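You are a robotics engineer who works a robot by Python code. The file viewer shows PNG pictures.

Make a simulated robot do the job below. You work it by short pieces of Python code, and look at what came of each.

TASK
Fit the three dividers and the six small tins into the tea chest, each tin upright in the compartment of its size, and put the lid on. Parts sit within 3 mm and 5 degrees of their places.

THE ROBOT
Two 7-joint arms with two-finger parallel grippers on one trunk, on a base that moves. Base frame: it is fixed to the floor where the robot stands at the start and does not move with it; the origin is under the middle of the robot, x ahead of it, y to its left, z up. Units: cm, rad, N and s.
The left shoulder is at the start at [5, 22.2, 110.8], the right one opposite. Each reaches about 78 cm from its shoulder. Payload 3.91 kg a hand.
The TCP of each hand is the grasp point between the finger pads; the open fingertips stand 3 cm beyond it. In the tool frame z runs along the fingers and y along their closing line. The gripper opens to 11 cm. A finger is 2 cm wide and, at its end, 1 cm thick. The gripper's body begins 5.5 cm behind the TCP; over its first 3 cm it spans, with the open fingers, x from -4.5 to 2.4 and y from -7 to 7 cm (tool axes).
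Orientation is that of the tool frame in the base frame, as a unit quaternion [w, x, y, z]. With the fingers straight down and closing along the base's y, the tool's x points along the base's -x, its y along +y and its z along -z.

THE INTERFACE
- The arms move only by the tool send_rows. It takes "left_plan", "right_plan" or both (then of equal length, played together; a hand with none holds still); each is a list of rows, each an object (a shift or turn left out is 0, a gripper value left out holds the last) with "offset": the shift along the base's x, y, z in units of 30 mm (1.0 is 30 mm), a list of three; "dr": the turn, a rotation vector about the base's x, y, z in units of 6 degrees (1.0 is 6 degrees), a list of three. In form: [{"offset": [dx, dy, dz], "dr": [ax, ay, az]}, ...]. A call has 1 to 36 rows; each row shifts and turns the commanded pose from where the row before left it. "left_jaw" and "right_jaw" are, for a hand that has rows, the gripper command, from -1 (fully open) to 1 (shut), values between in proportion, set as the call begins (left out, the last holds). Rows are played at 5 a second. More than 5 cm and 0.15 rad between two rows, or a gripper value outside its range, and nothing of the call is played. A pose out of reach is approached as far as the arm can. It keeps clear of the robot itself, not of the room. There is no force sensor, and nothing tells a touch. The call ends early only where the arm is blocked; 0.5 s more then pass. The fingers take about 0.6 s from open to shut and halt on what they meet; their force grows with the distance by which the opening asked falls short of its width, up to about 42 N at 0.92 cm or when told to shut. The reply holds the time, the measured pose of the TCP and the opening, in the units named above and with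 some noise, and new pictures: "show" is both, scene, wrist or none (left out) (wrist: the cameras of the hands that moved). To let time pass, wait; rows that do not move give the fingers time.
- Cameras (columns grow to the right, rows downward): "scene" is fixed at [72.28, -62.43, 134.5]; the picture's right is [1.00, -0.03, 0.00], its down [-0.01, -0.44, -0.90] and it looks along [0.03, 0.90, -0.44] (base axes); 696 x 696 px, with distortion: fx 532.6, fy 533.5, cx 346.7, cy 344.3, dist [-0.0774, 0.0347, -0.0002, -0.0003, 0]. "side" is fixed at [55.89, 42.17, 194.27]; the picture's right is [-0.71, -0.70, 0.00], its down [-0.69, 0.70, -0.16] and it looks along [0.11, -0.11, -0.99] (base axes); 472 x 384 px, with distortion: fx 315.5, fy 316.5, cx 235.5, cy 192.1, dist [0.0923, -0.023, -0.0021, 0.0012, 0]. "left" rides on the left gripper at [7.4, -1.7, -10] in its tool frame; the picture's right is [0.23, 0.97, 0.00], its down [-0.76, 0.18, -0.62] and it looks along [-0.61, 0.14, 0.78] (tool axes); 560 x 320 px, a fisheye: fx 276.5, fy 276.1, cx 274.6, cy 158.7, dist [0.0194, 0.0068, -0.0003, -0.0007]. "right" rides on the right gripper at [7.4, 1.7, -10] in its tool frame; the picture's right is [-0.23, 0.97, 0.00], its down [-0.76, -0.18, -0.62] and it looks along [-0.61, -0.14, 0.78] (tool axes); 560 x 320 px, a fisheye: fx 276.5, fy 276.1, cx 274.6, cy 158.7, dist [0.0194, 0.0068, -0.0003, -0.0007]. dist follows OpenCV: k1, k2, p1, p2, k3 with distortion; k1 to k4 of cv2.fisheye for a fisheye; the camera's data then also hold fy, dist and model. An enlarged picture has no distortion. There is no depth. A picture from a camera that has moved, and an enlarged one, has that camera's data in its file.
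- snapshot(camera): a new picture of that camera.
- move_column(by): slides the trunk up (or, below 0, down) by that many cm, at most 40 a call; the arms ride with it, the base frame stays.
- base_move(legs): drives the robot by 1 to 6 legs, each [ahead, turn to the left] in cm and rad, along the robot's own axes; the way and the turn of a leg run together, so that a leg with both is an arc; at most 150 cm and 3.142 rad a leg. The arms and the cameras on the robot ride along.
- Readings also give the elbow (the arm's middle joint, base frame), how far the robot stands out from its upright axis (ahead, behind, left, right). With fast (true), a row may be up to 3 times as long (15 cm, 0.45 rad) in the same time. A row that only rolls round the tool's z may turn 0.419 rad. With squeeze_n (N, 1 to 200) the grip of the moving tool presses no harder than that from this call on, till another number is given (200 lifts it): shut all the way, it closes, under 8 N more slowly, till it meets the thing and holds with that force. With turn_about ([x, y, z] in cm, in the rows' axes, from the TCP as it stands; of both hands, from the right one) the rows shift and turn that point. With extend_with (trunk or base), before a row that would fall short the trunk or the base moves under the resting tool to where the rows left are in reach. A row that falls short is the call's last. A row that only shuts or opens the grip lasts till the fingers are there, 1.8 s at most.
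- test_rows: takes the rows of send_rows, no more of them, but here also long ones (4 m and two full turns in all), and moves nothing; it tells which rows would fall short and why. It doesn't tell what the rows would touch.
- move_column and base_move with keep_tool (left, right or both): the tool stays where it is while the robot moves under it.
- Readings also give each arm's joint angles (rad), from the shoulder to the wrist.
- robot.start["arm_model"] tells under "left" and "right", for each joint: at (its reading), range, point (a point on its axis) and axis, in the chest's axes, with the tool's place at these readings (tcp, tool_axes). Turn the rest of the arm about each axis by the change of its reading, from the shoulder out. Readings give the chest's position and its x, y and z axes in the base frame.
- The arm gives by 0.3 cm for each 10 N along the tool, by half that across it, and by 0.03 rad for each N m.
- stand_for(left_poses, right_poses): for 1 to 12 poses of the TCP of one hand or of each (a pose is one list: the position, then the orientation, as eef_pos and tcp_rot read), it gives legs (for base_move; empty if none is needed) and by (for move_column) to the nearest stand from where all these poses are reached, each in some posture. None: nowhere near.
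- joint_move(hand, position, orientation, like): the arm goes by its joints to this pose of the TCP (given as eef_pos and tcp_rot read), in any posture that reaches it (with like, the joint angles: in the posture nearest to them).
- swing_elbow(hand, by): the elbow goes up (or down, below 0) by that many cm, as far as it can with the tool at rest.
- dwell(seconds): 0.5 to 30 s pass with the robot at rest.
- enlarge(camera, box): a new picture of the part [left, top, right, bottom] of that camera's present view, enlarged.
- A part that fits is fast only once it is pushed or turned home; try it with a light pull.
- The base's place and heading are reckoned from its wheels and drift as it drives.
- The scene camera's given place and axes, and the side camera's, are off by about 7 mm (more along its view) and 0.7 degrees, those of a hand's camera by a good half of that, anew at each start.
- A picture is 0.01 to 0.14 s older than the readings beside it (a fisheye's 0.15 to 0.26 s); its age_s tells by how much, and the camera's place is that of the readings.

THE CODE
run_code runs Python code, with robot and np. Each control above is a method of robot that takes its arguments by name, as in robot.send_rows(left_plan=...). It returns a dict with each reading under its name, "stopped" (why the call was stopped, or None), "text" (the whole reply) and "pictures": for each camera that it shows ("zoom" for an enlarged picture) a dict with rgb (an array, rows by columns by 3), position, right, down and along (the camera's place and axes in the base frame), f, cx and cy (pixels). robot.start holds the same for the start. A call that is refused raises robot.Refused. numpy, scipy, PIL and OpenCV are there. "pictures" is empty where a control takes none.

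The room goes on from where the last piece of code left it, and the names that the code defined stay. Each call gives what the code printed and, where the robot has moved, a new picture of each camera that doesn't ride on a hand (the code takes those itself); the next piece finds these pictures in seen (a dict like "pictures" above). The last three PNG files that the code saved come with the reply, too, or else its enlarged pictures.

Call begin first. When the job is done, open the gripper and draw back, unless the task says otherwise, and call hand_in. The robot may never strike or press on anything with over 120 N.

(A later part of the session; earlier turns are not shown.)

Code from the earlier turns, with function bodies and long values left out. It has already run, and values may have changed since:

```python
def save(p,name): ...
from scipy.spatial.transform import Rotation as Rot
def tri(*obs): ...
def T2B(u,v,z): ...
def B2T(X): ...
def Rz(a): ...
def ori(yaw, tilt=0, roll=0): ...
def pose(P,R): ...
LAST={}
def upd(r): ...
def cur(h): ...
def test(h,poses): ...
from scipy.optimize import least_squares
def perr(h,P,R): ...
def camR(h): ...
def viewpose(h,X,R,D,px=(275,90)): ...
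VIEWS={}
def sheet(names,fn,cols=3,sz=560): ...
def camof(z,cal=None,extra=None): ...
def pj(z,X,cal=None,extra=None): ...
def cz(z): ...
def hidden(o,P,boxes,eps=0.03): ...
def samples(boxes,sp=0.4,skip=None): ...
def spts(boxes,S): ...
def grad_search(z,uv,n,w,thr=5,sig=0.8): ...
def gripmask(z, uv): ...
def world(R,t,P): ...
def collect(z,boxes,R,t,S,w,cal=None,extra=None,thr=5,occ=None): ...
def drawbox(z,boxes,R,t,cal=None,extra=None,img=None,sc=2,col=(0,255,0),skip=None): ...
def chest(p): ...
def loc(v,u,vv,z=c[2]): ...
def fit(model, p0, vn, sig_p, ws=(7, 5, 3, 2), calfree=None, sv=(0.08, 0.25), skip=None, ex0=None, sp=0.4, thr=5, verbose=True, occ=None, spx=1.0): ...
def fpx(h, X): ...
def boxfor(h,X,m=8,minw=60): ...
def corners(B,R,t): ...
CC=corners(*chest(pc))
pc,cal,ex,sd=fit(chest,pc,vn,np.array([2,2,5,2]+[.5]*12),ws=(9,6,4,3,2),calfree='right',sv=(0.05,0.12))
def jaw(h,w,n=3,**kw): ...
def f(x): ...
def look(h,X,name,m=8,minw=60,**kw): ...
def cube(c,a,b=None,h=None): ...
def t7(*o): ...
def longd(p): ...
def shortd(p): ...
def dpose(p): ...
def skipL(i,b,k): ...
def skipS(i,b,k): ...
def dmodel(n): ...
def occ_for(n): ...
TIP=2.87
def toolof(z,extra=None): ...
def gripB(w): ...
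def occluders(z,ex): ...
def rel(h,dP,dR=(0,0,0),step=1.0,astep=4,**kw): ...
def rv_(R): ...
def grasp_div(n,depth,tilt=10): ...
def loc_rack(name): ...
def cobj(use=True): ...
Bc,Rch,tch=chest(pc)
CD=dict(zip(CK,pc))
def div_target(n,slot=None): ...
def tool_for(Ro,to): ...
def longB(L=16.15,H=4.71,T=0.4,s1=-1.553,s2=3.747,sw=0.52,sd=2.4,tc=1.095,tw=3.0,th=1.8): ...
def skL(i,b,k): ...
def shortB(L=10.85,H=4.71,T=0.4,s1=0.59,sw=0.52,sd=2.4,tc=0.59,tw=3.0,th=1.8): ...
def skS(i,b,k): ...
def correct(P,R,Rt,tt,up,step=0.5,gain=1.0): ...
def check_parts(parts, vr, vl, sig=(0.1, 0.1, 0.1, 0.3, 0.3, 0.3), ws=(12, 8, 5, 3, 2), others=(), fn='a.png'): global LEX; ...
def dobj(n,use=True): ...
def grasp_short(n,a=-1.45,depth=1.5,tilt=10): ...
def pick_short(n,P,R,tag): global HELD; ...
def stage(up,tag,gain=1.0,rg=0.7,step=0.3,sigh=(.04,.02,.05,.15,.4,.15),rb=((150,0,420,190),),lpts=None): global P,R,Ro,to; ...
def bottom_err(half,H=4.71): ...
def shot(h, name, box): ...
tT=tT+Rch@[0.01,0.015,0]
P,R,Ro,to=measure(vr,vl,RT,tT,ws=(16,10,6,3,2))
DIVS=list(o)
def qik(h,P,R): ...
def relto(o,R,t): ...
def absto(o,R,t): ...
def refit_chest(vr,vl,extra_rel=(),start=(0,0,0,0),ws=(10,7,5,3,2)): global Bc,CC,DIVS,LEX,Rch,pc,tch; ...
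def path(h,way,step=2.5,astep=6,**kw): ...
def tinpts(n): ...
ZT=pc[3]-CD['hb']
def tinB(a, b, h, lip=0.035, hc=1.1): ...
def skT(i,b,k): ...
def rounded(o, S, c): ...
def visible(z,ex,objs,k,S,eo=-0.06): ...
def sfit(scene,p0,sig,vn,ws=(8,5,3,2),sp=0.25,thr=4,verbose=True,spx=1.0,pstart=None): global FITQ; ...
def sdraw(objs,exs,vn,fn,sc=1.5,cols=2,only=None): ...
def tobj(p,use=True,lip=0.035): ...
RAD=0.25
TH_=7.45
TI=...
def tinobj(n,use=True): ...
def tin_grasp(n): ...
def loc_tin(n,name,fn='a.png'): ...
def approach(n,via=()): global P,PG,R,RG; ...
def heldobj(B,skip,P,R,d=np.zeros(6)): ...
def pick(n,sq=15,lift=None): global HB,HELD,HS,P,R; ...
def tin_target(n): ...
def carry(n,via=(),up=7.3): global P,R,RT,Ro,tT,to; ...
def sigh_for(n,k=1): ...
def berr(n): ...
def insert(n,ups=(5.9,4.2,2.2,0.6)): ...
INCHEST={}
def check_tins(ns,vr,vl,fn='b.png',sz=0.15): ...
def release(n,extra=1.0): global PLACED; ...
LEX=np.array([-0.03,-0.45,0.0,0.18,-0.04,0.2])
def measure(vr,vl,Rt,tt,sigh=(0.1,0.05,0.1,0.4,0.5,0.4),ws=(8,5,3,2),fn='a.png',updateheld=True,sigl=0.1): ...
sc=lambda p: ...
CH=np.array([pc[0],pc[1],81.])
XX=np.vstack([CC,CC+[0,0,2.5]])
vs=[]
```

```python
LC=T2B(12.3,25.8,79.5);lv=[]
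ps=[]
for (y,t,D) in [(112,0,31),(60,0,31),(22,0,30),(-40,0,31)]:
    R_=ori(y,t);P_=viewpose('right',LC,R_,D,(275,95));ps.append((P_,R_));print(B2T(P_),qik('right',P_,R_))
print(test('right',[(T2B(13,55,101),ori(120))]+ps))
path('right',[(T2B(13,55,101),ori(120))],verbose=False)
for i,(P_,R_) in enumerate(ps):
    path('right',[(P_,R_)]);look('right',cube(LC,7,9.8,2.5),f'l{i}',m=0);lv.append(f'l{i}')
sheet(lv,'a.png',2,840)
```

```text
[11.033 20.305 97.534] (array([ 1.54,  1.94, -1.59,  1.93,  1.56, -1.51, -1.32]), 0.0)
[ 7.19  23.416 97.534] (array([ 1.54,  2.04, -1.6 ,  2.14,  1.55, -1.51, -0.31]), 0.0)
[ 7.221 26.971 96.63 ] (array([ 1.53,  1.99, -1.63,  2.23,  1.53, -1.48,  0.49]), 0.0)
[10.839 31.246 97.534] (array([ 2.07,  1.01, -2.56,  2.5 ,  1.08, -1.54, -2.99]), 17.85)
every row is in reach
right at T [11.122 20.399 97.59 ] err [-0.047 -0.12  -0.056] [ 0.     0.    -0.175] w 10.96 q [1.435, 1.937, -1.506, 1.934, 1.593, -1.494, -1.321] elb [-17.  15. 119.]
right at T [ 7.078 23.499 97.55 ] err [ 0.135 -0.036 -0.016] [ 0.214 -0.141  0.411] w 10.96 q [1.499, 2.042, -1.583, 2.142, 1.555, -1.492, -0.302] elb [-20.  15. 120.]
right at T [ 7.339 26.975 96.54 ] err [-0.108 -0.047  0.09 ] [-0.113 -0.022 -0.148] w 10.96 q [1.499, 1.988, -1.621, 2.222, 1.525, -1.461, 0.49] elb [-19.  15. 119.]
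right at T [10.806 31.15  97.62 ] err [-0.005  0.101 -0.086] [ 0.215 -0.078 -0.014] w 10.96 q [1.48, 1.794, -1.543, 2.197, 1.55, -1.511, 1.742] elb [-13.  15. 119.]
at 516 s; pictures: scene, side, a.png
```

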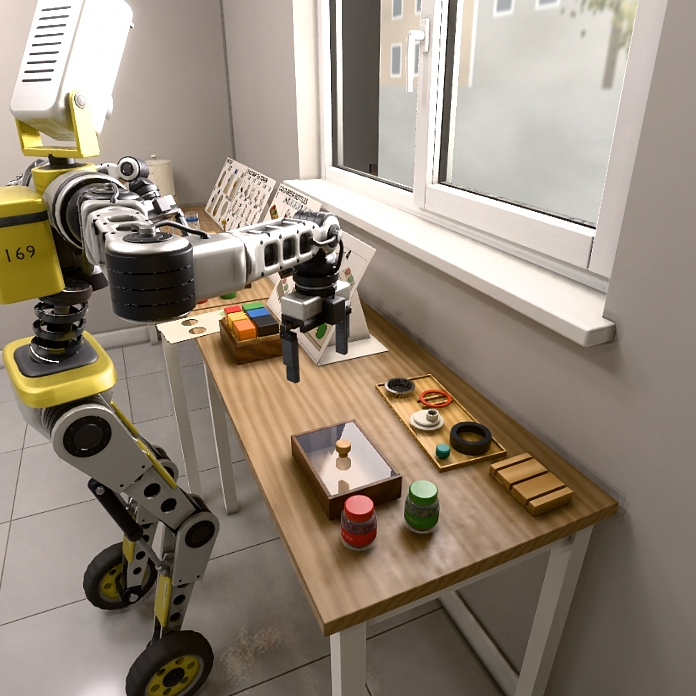

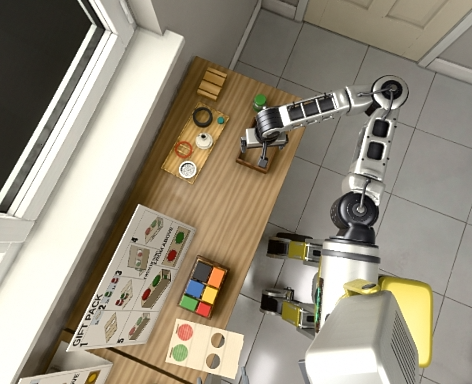

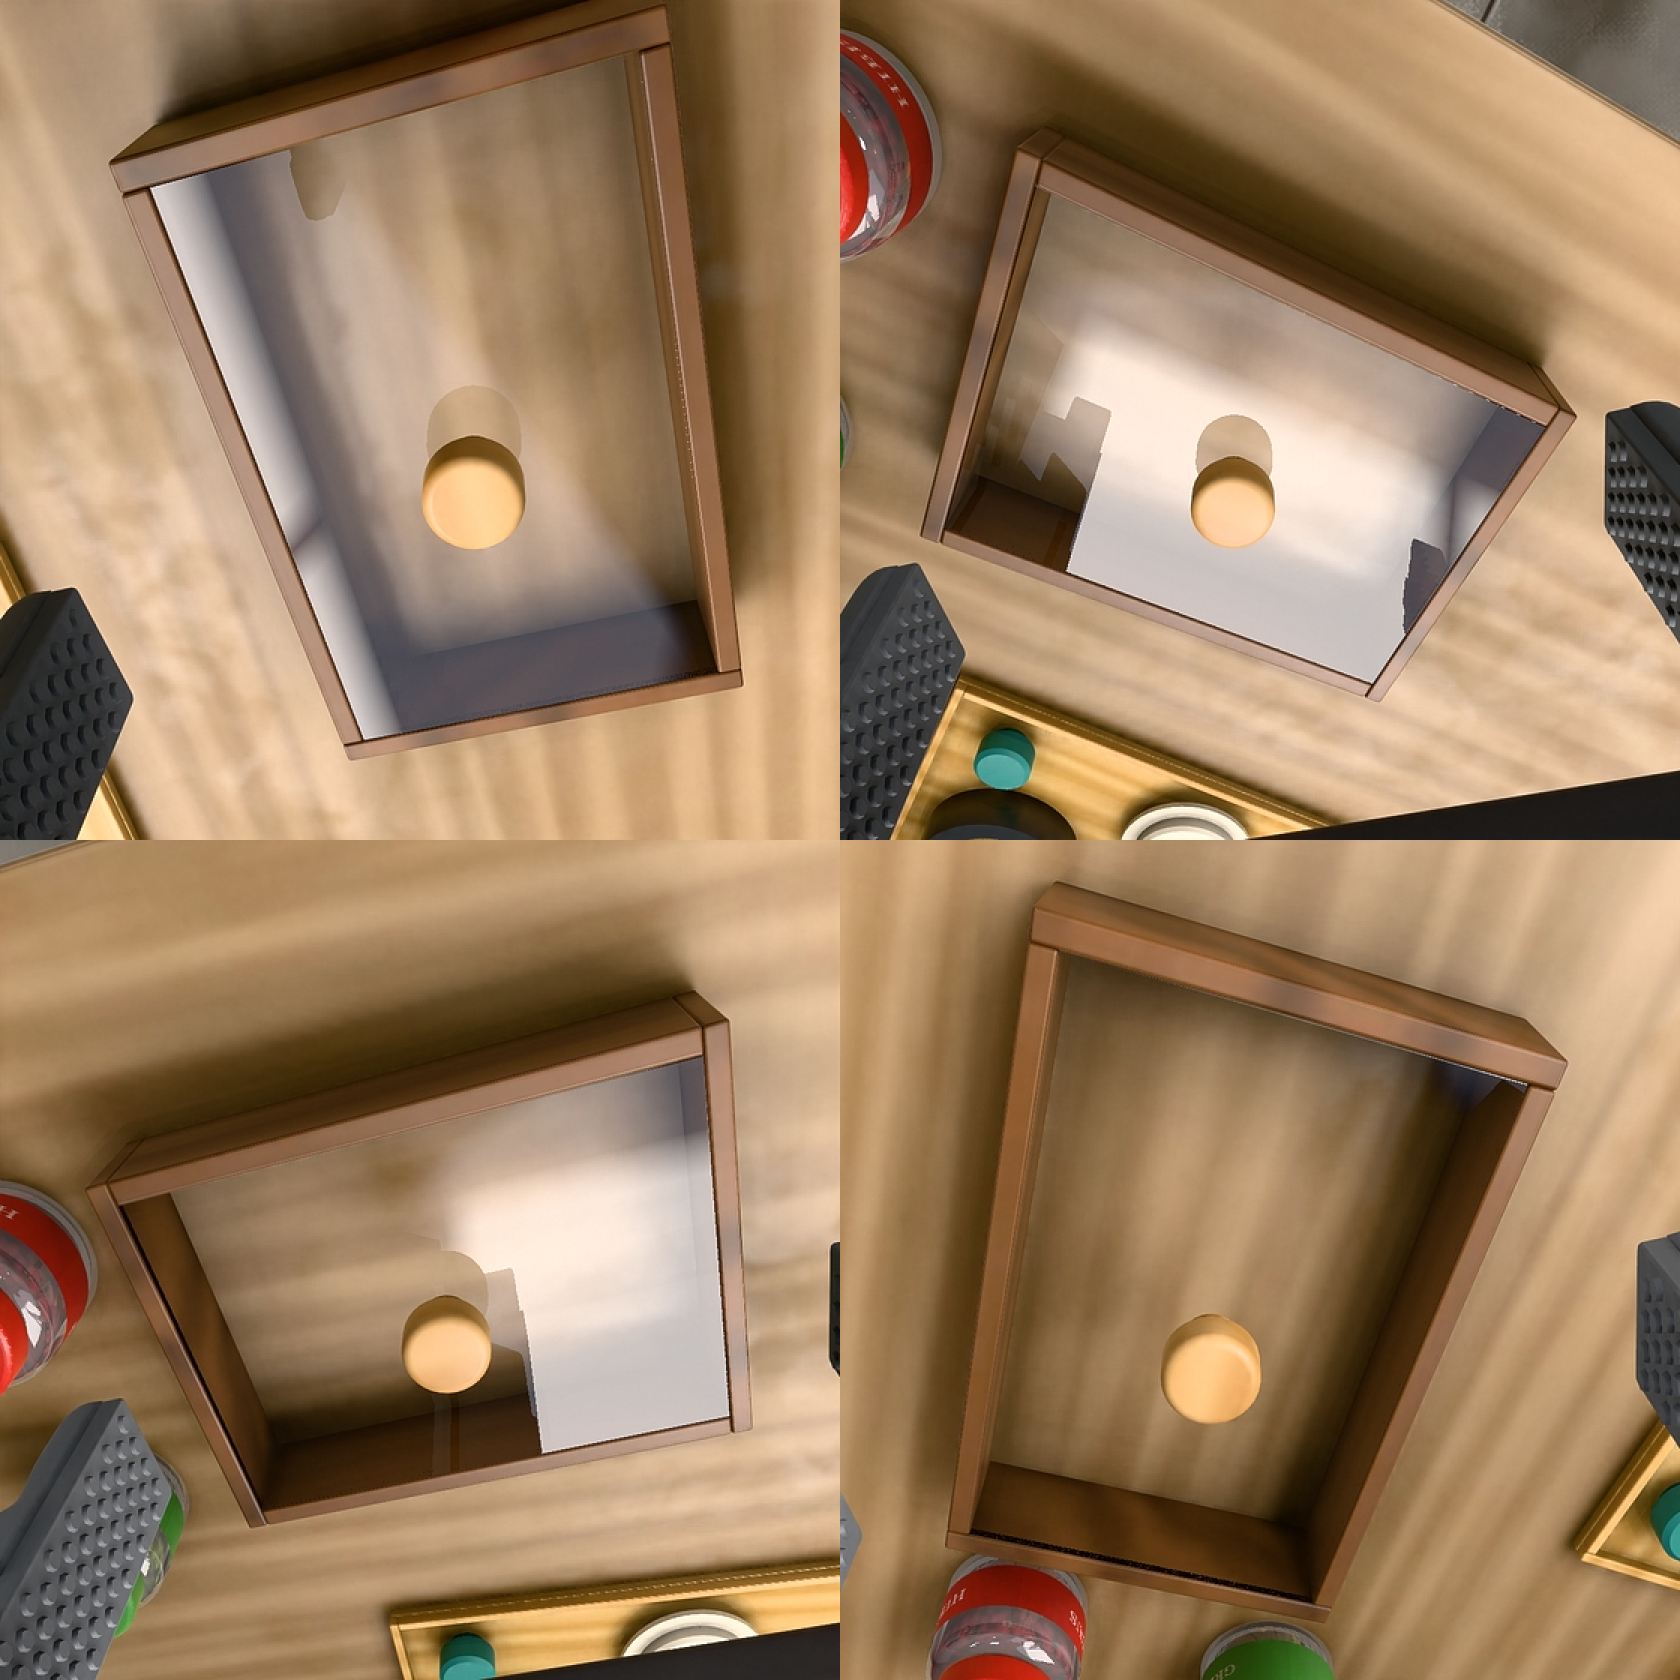

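```python
def t15(*o): return tri(*[(cz(VIEWS[v]),u/1.5,w/1.5) for v,u,w in o])
X=np.array([t15(('l0',*a),('l2',*b))[0] for a,b in [((665,5),(86,347)),((742,685),(728,180)),((349,759),(751,590)),((108,162),(252,686))]]);print(B2T(X))
kn,ek=t15(('l0',473,502),('l1',393,510),('l2',447,512),('l3',372,538));print('knob',B2T(kn),ek)
c=X.mean(0);e=(X[3]-X[0]+X[2]-X[1])/2
def lidB(oa,ob,tw,h):
    B=[]
    for s_ in(-1,1):
        a0,a1=sorted([s_*(oa-tw),s_*oa]);B.append(([a0,-ob+tw,0],[a1,ob-tw,h]))
        b0,b1=sorted([s_*(ob-tw),s_*ob]);B.append(([-oa,b0,0],[oa,b1,h]))
    return B
def sc(p): return [(lidB(*p[4:8]),Rz(p[2]),np.array([p[0],p[1],p[3]]),None,True)],{v:p[8+6*i:14+6*i] for i,v in enumerate(lv)}
p,sd=sfit(sc,np.r_[c[0],c[1],np.degrees(np.arctan2(e[1],e[0])),ZT,6.26,8.93,0.7,c[2]-ZT,np.zeros(24)],[1,1,3,.15,.3,.3,.2,.3]+([.06]*3+[.1]*3)*4,lv,ws=(10,7,5,3,2),thr=3)
LP=p[:8].copy();print(LP,sd[:8]);print(p[8:].reshape(-1,6));sdraw(*sc(p),lv,'a.png')
for v,x in sc(p)[1].items(): VIEWS[v]['extra']=x
Rl,tl=Rz(LP[2]),np.array([LP[0],LP[1],LP[3]])
kn,ek=t15(('l0',473,502),('l1',393,510),('l2',447,512),('l3',372,538));print('knob in lid frame',(kn-tl)@Rl,ek)
z=VIEWS['l2'];print('knob dia',89/1.5/z['f']*((kn-z['position'])@z['along']))
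shot('scene','s7',[318,420,368,470]);save(VIEWS['s7'],'b.png')
```

```text
[[ 6.359 16.301 80.358]
 [ 6.196 33.947 80.516]
 [18.623 34.046 80.539]
 [18.852 16.414 80.306]]
knob [12.545 25.213 82.541] [0.07, 0.06, 0.04, 0.05]
  fit [('l0', 0, 699, 0.2), ('l1', 0, 713, 0.23), ('l2', 0, 720, 0.33), ('l3', 0, 702, 0.35)]
[74.084  9.172 22.502 76.098  6.225  8.861  0.614  4.368] [0.043 0.038 0.058 0.094 0.018 0.025 0.005 0.024]
[[ 0.031 -0.028 -0.035 -0.001  0.083 -0.057]
 [-0.017  0.047 -0.002  0.037  0.067 -0.036]
 [-0.025  0.032  0.08   0.018  0.011  0.1  ]
 [ 0.01  -0.051 -0.032 -0.003  0.     0.011]]
knob in lid frame [-0.003  0.02   6.457] [0.02, 0.02, 0.03, 0.04]
knob dia 2.554386782921939
at 516 s; pictures: a.png, b.png
```

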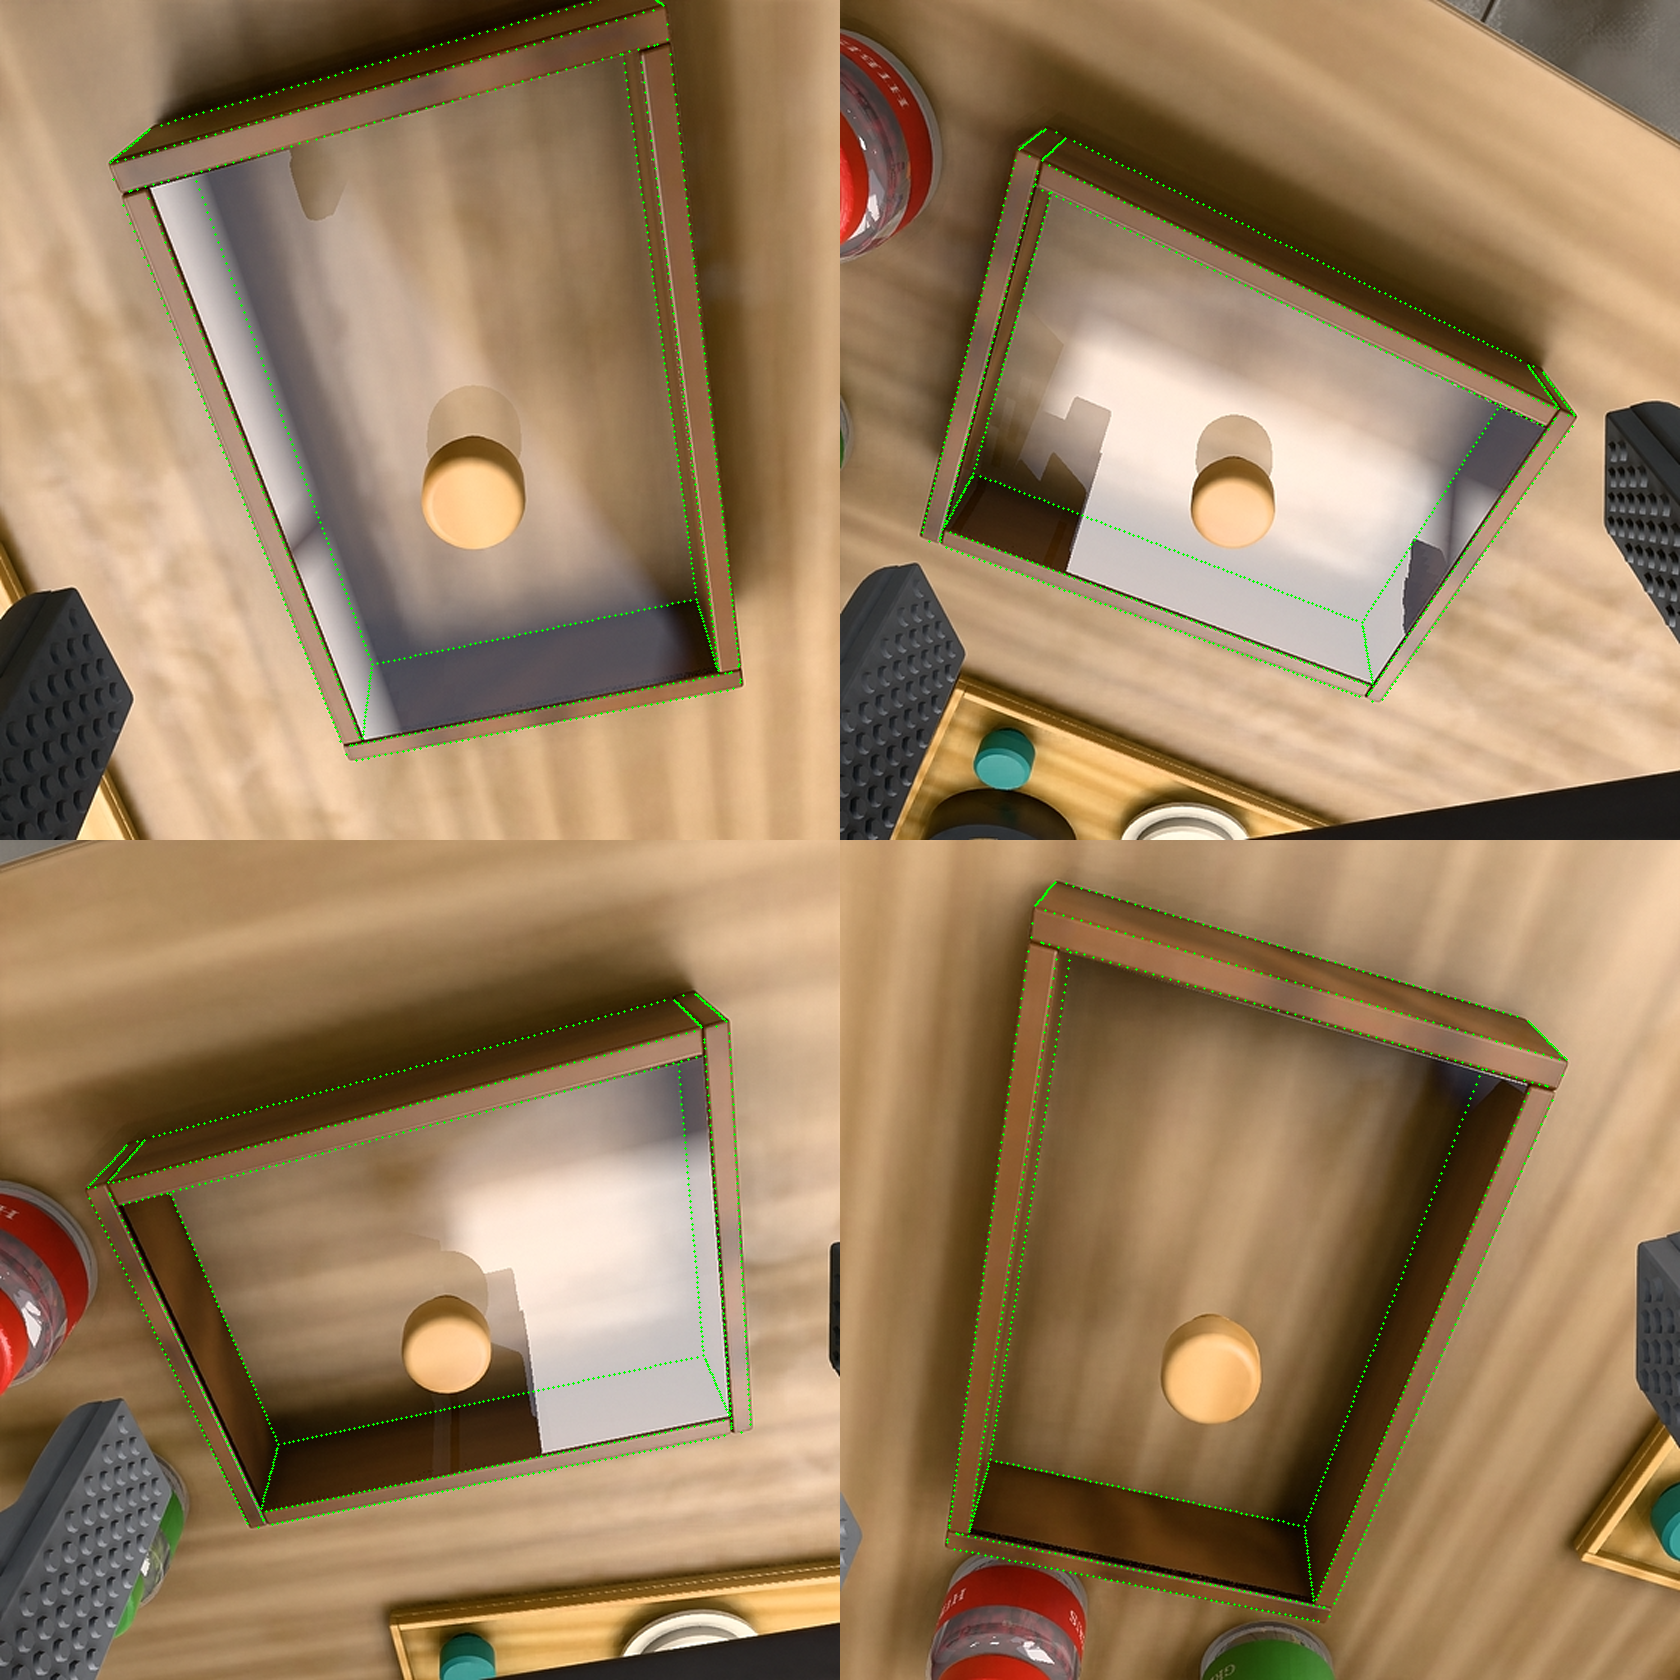

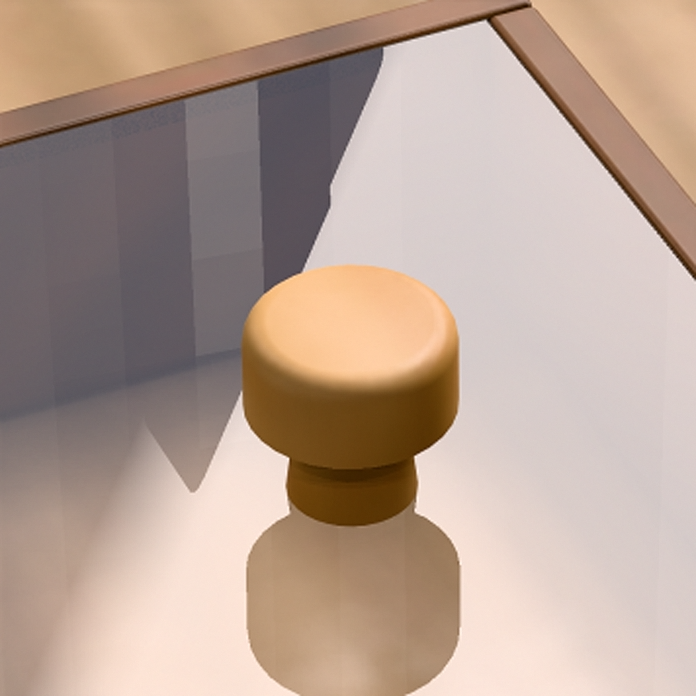

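```python
LB=lidB(*LP[4:8])
RG=ori(LP[2]);PG=tl+[0,0,4.9+TIP]
way=[(PG+[0,0,9],RG),(PG+[0,0,3.2],RG)];print(test('right',way+[(PG,RG)]))
path('right',way[:1]);jaw('right',4.6,n=3);path('right',way[1:],step=1.2)
def loc_lid(name):
    sc=lambda p:([(LB,Rl,tl,None,True)],{name:p})
    p,sd=sfit(sc,np.zeros(6),[.12]*3+[.15]*3,[name],ws=(10,7,4,2),thr=3);print('  extra',p,'sd',sd)
    sdraw(*sc(p),[name],'a.png');return toolof(VIEWS[name],p)
shot('right','lh',[120,0,440,200]);P,R=loc_lid('lh');print('to go (tool axes)',(PG-P)@RG,rv_(RG@R.T))
SBOX=[200,275,305,380]
shot('scene','s8',SBOX);sdraw([cobj()],{'s8':np.zeros(6)},['s8'],'b.png',sc=1.2)
print(pj(VIEWS['s8'],CC)*1.2,(CC-tch)@Rch)
```

```text
every row is in reach
right at T [12.68 25.27 92.86] err [-0.106 -0.108  0.008] [ 0.045 -0.225  0.017] w 10.96 q [1.386, 1.815, -1.618, 1.991, 1.522, -1.349, 0.428] elb [-14.  15. 118.]
right at T [12.5   25.278 87.16 ] err [ 0.064 -0.048 -0.092] [ 0.022 -0.112  0.017] w 4.59 q [1.292, 1.752, -1.73, 1.936, 1.463, -1.15, 0.45] elb [-12.  15. 118.]
  fit [('lh', 0, 616, 0.42)]
  extra [-0.125 -0.092 -0.019  0.06  -0.051 -0.009] sd [0.033 0.046 0.021 0.117 0.097 0.049]
to go (tool axes) [-0.019 -0.001  3.213] [-0.16  -0.271  0.14 ]
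[[308.16  670.301]
 [706.223 590.844]
 [171.059 443.653]
 [533.558 379.63 ]
 [291.02  501.268]
 [697.397 426.565]
 [153.28  288.465]
 [522.647 228.514]] [[-6.262 -8.931 -5.584]
 [ 6.262 -8.931 -5.584]
 [-6.262  8.931 -5.584]
 [ 6.262  8.931 -5.584]
 [-6.262 -8.931  0.   ]
 [ 6.262 -8.931  0.   ]
 [-6.262  8.931  0.   ]
 [ 6.262  8.931  0.   ]]
at 522 s; pictures: scene, side, a.png, b.png
```

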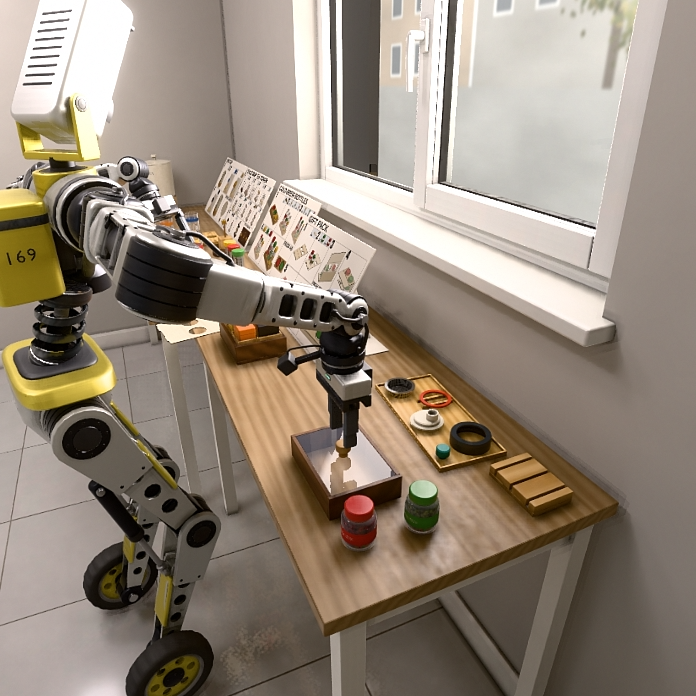

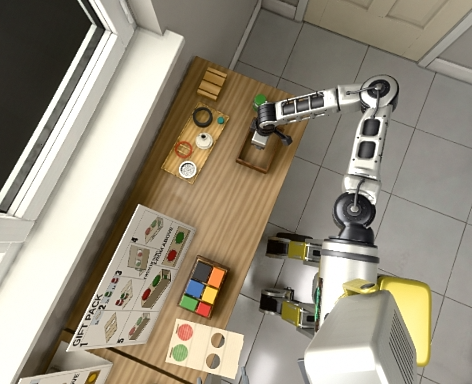

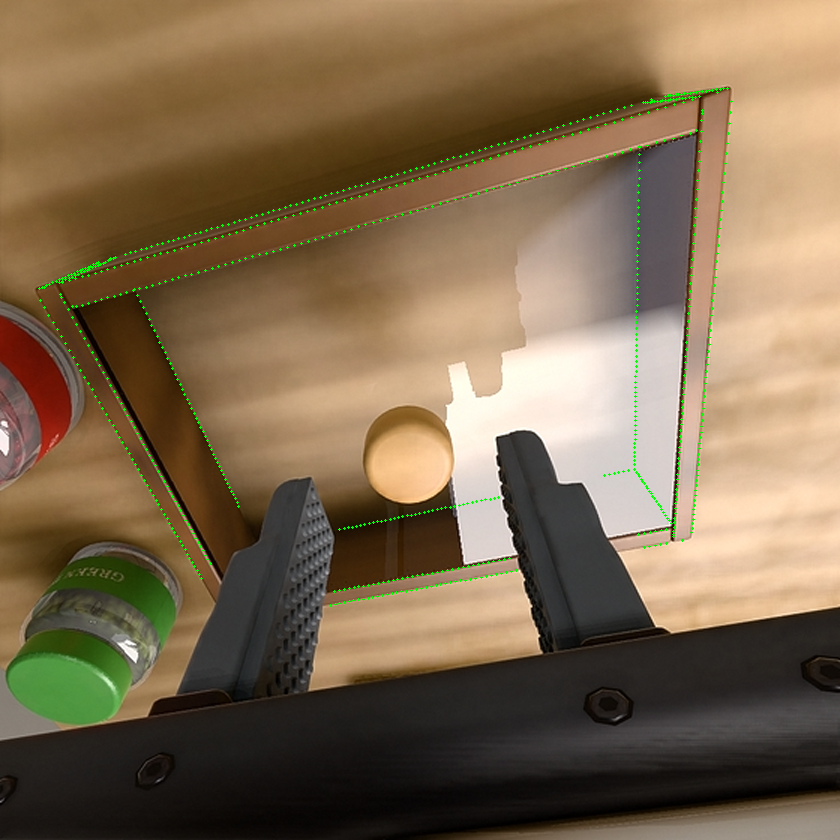

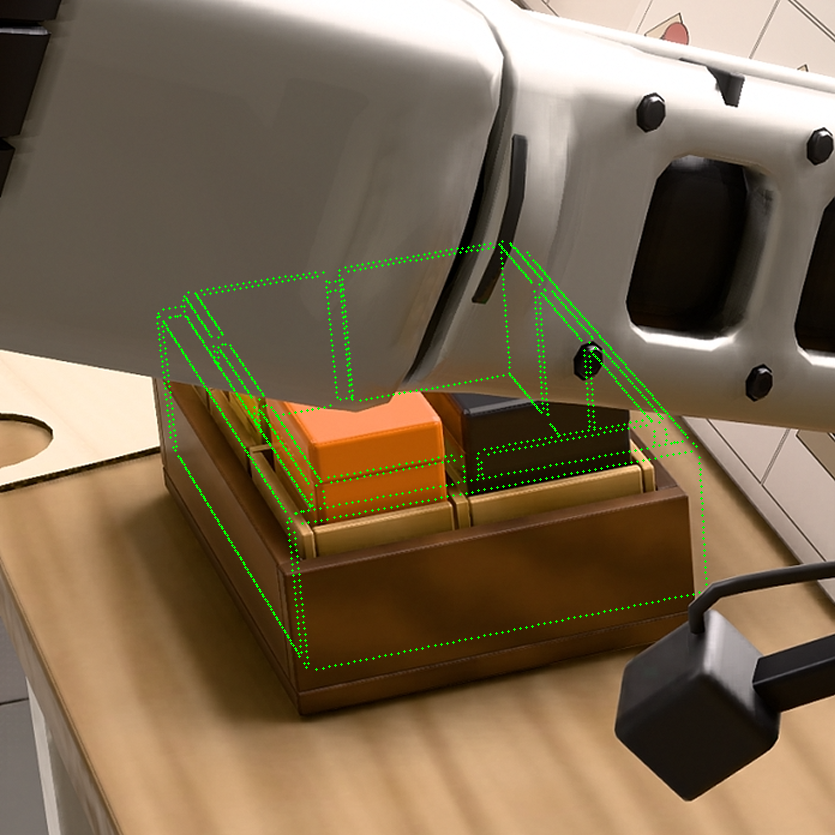

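```python
pts=world(Rch,tch,np.array([[-6.262,-8.931,-5.584],[-6.262,-8.931,-.76],[6.262,-8.931,-.76],[-6.262,8.931,-5.584]]));px=np.array([(300,716),(288,575),(686,493),(163,492)])/1.2
s=least_squares(lambda e:np.r_[(pj(VIEWS['s8'],pts,None,e)-px).ravel(),e/0.7],np.zeros(6));SEX=s.x;print(SEX,s.fun[:8])
rel('right',PG-P,0.7*rv_(RG@R.T),step=0.6)
shot('right','lg',[120,0,440,200]);P,R=loc_lid('lg');e=(PG-P)@RG;print('to go (tool axes)',e,rv_(RG@R.T))
if np.abs(e[:2]).max()>0.09:
    rel('right',0.8*(PG-P));shot('right','lg',[120,0,440,200]);P,R=loc_lid('lg');e=(PG-P)@RG;print('to go (tool axes)',e,rv_(RG@R.T))
print(jaw('right',0,n=7,squeeze_n=10));print(jaw('right',0,n=4,squeeze_n=38))
HELD={'R':R.T@Rl,'t':R.T@(tl-P)};HB=LB;HS=None
rel('right',[0,0,2.5],step=0.4)
upd(robot.dwell(seconds=1))
def held_only(name,sig=(.15,.15,.15,1.5,1.5,1.5)):
    Pz,Rz_=toolof(VIEWS[name])
    sc=lambda p:([heldobj(HB,HS,Pz,Rz_,p)],{name:np.zeros(6)})
    p,sd=sfit(sc,np.zeros(6),sig,[name],ws=(12,8,5,3,2),thr=3);print('held d',p,'sd',sd,LAST['right_grip_width']);sdraw(*sc(p),[name],'a.png')
    o=sc(p)[0][0];HELD['R']=Rz_.T@o[1];HELD['t']=Rz_.T@(o[2]-Pz)
shot('right','ll',[100,0,460,200]);held_only('ll')
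shot('scene','s9',[275,380,415,520]);save(VIEWS['s9'],'b.png')
```

```text
[ 0.034 -0.836  0.982  0.312  0.443 -0.425] [ 1.403  0.946 -1.83  -1.507  0.606  0.574 -0.146 -0.017]
  fit [('lg', 0, 545, 0.34)]
  extra [-0.053 -0.    -0.072  0.117 -0.047 -0.089] sd [0.027 0.041 0.018 0.118 0.092 0.043]
to go (tool axes) [-0.012 -0.013 -0.066] [-0.06   0.238  0.148]
2.57
2.44
  fit [('ll', 0, 625, 0.44)]
held d [-0.017  0.035 -0.035 -0.529  0.236 -0.056] sd [0.009 0.01  0.014 0.219 0.135 0.058] 2.44
at 532 s; pictures: scene, side, a.png, b.png
```

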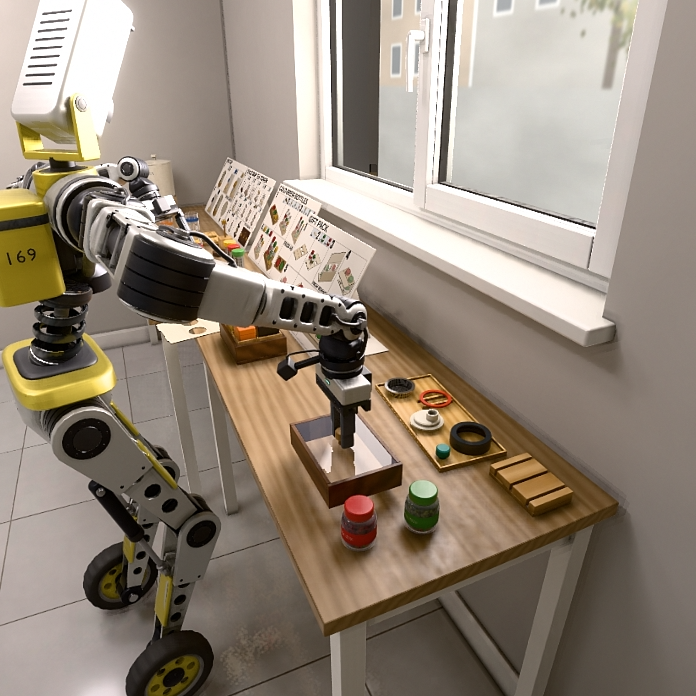

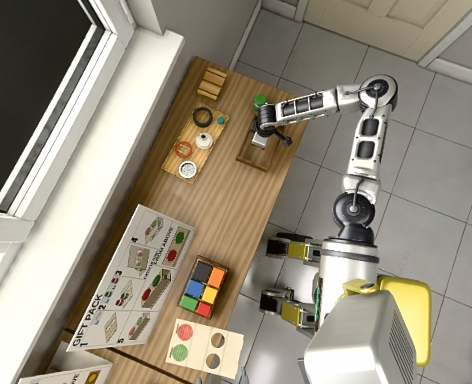

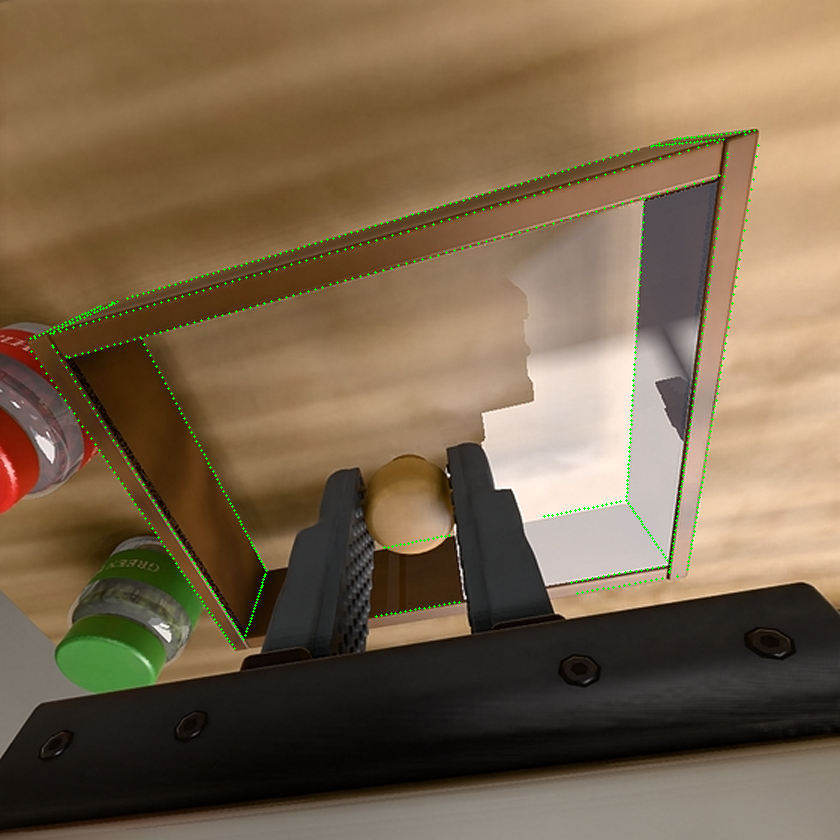

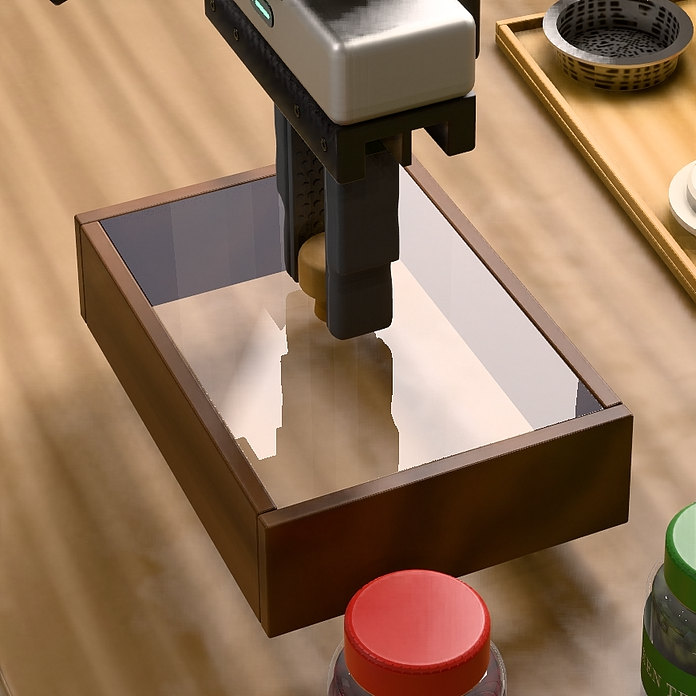

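```python
RT,tT=Rch.copy(),tch+[0,0,-CD['ho']]
PP,RP=tool_for(RT,tT);print(B2T(PP))
way=[(np.r_[cur('right')[0][:2],95.5],cur('right')[1]),(T2B(14,48,96),RP),(T2B(11.5,64,96),RP),(np.r_[PP[:2],96],RP),(PP+[0,0,5.0],RP)]
t=test('right',way+[(PP,RP)]);print(t);assert t.startswith('every row')
path('right',way[:-1],step=1.8,verbose=False);path('right',way[-1:],step=0.8)
_occ=occluders;GLASS=[]
def occluders(z,ex): return _occ(z,ex)+(GLASS if z['hand']!='right' else [])
TINS_USE=[o[:4]+(True,RAD) for o in INCHEST.values()]
def lid_views(tag):
    o=heldobj(HB,HS,*cur('right'))
    shot('right',tag+'r',[100,0,460,200]);look('left',np.vstack([CC,corners(*o[:3])]),tag+'l',m=2);shot('scene',tag+'s',[203,272,303,372])
    return [tag+'r',tag+'l',tag+'s']
def lid_measure(vn,sigh=(.05,.05,.05,.5,.5,.5),ws=(9,6,4,3,2),sigs=0.1):
    global GLASS,P,R,Ro,to,SEX
    o=heldobj(HB,HS,*toolof(VIEWS[vn[0]]));GLASS=[([([-5.5,-8.15,4.0],[5.5,8.15,4.2])],o[1],o[2],0.0)]
    def sc(p):
        Pz,Rz_=toolof(VIEWS[vn[0]],p[:6])
        return [cobj(),heldobj(HB,HS,Pz,Rz_,p[18:24])]+[d[:4]+(False,) for d in DIVS]+TINS_USE,{vn[0]:p[:6],vn[1]:p[6:12],vn[2]:p[12:18]}
    p,sd=sfit(sc,np.r_[0.03,0.05,0,0,0,0,LEX,SEX,np.zeros(6)],[.08]*6+[.1]*6+[sigs]*6+list(sigh),vn,ws=ws,verbose=False,thr=4)
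    objs,ex=sc(p);sdraw(objs,ex,vn[:2],'a.png');sdraw(objs,ex,vn[2:],'b.png',sc=1.3);SEX=p[12:18].copy()
    print('  ex r',p[:6].round(2),'l',p[6:12].round(2),'s',p[12:18].round(2),' held d',p[18:].round(2),'mad',[(q[2],q[3]) for q in FITQ if q[1]<2])
    P,R=toolof(VIEWS[vn[0]],p[:6]);Ro,to=objs[1][1:3];HELD['R']=R.T@Ro;HELD['t']=R.T@(to-P)
    print('  lid minus target (chest axes)',(to-tT)@Rch,'rot',rv_(Ro@RT.T)@Rch)
vn=lid_views('q0');lid_measure(vn,sigs=0.5)
```

```text
[11.173 80.243 88.727]
every row is in reach
right at T [11.128 80.05  93.67 ] err [-0.03   0.196  0.057] [-0.077 -0.158 -0.133] w 2.44 q [1.405, 0.112, -1.539, 1.56, 1.396, -1.573, 1.679] elb [ 13.  51. 113.]
  ex r [-0.01  0.11 -0.08  0.01  0.06  0.07] l [ 0.05 -0.46 -0.    0.11  0.06  0.21] s [ 0.71  0.47  1.8  -0.22  0.3   0.03]  held d [ 0.04 -0.02  0.01  0.53 -0.38  0.12] mad [(243, 0.56), (614, 0.38), (605, 0.47), (577, 0.27), (608, 0.64), (634, 0.43)]
  lid minus target (chest axes) [ 0.086 -0.209  4.88 ] rot [ 0.68  -0.375  0.278]
at 543 s; pictures: scene, side, a.png, b.png
```

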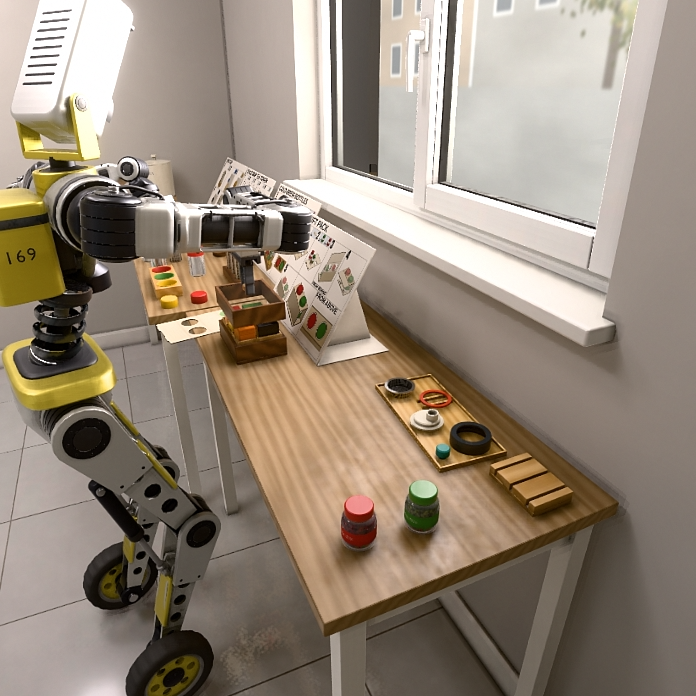

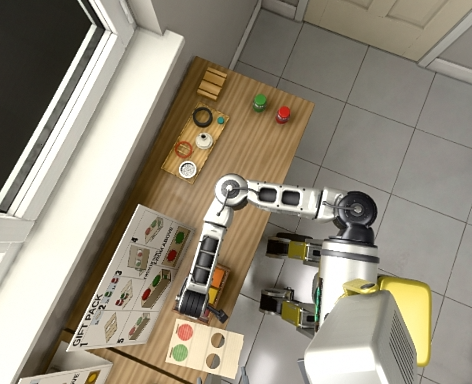

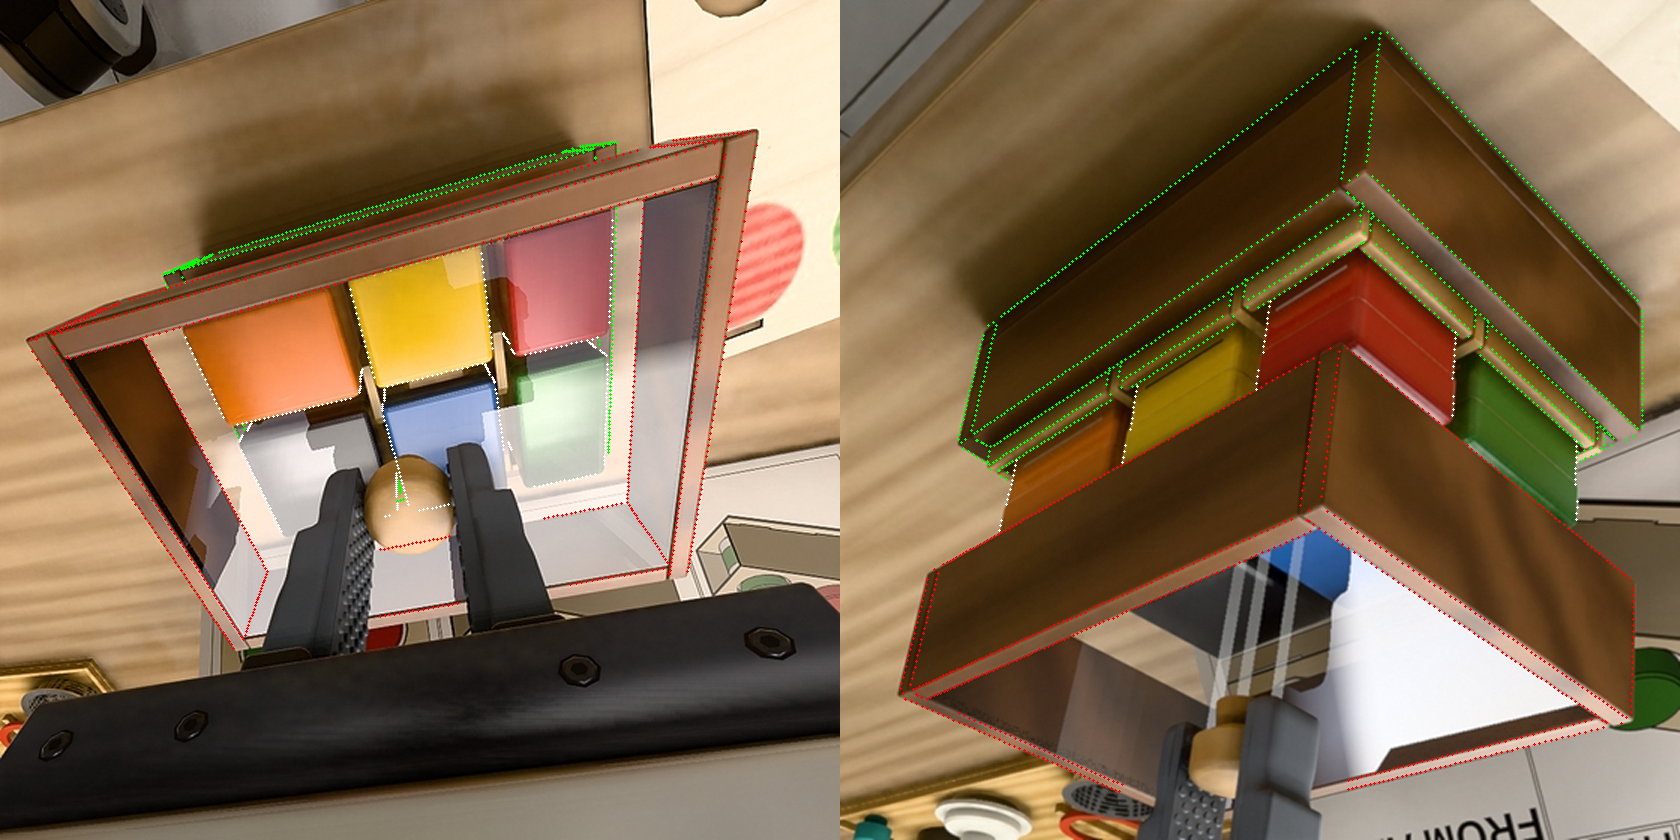

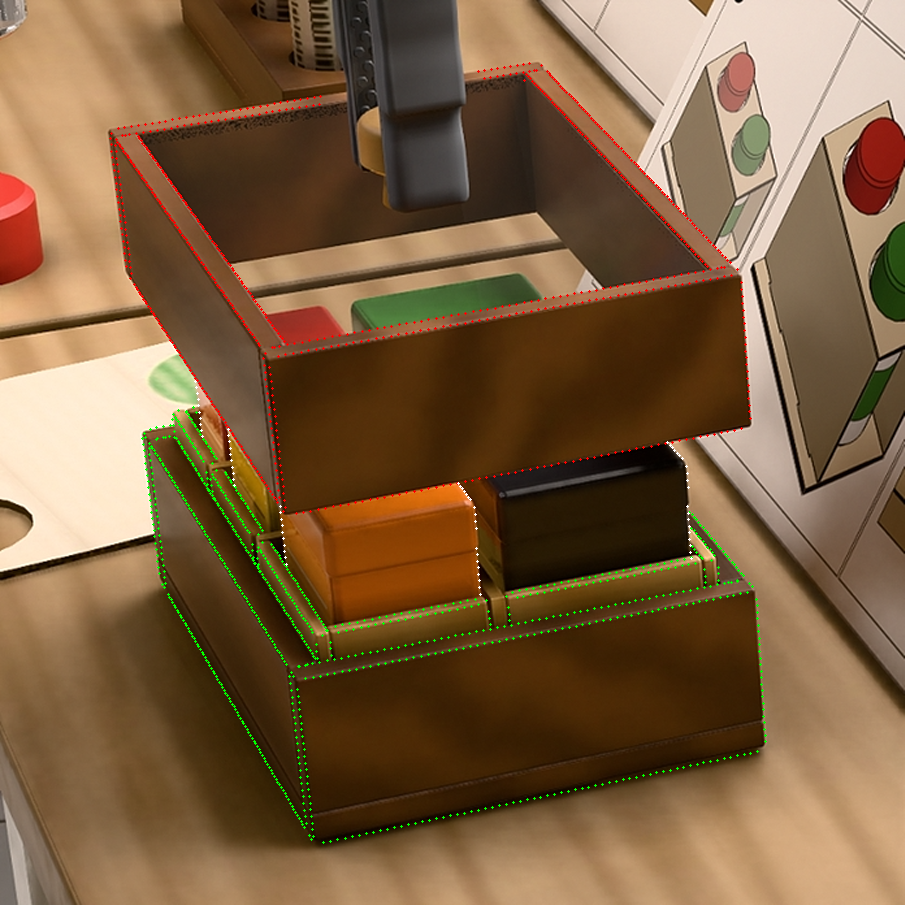

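```python
def lerr():
    pts=np.array([[sa*5.6,sb*8.25,0] for sa in(-1,1) for sb in(-1,1)]);d=((pts@Ro.T+to)-(pts@RT.T+tT))@Rch
    return np.abs(d[:,:2]).max(0).round(3),d[:,2].min().round(2),d[:,2].max().round(2)
def lstage(up,tag,gain=0.8,rg=0.7,step=0.3):
    Pg,Rg=tool_for(RT,tT+[0,0,up]);dR=rg*rv_(Rg@R.T)
    Rn=Rot.from_rotvec(np.radians(dR)).as_matrix()@R
    d=(tT+[0,0,up]-to);d[:2]*=gain
    rel('right',to+d-Rn@HELD['t']-P,dR,step=step)
    lid_measure(lid_views(tag),sigh=(.03,.03,.03,.25,.25,.25),ws=(6,4,3,2));print('  corners',lerr())
lstage(3.9,'q1',gain=0.9,rg=0.8)
assert lerr()[0].max()<0.3
lstage(2.2,'q2',gain=0.7,rg=0.6)
lstage(1.2,'q3',gain=0.6,rg=0.5)
for k in range(2):
    if lerr()[0].max()<0.075: break
    lstage(1.1,'q3',gain=0.6,rg=0.5)
```

```text
ex r [ 0.02  0.12 -0.06  0.05  0.02  0.03] l [ 0.08 -0.46 -0.02  0.11  0.08  0.22] s [ 0.75  0.49  1.83 -0.23  0.32  0.04]  held d [ 0.   -0.    0.    0.09 -0.08  0.01] mad [(258, 0.49), (613, 0.41), (612, 0.51), (585, 0.28), (601, 0.74), (632, 0.36)]
  lid minus target (chest axes) [ 0.025 -0.052  3.899] rot [-0.032 -0.08  -0.042]
  corners (array([0.031, 0.056]), np.float64(3.89), np.float64(3.91))
  ex r [-0.05 -0.03 -0.05 -0.04  0.02  0.01] l [ 0.11 -0.48 -0.02  0.12  0.09  0.2 ] s [ 0.78  0.49  1.85 -0.24  0.33  0.05]  held d [ 0.01  0.01 -0.    0.01 -0.    0.  ] mad [(234, 0.55), (517, 0.41), (517, 0.65), (564, 0.37), (510, 0.75), (631, 0.4)]
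  lid minus target (chest axes) [ 0.031 -0.055  2.129] rot [-0.022 -0.089 -0.04 ]
  corners (array([0.036, 0.058]), np.float64(2.12), np.float64(2.14))
  ex r [ 0.16  0.08 -0.09  0.   -0.05  0.01] l [ 0.15 -0.51 -0.09  0.17  0.07  0.13] s [ 0.84  0.51  1.8  -0.26  0.35  0.07]  held d [-0.01 -0.03 -0.06  0.    0.12 -0.09] mad [(220, 0.55), (506, 0.76), (363, 0.45), (588, 0.32), (384, 0.71), (630, 0.54)]
  lid minus target (chest axes) [-0.026 -0.05   1.213] rot [-0.006  0.003 -0.178]
  corners (array([0.052, 0.067]), np.float64(1.21), np.float64(1.21))
at 548 s; pictures: scene, side, a.png, b.png
```

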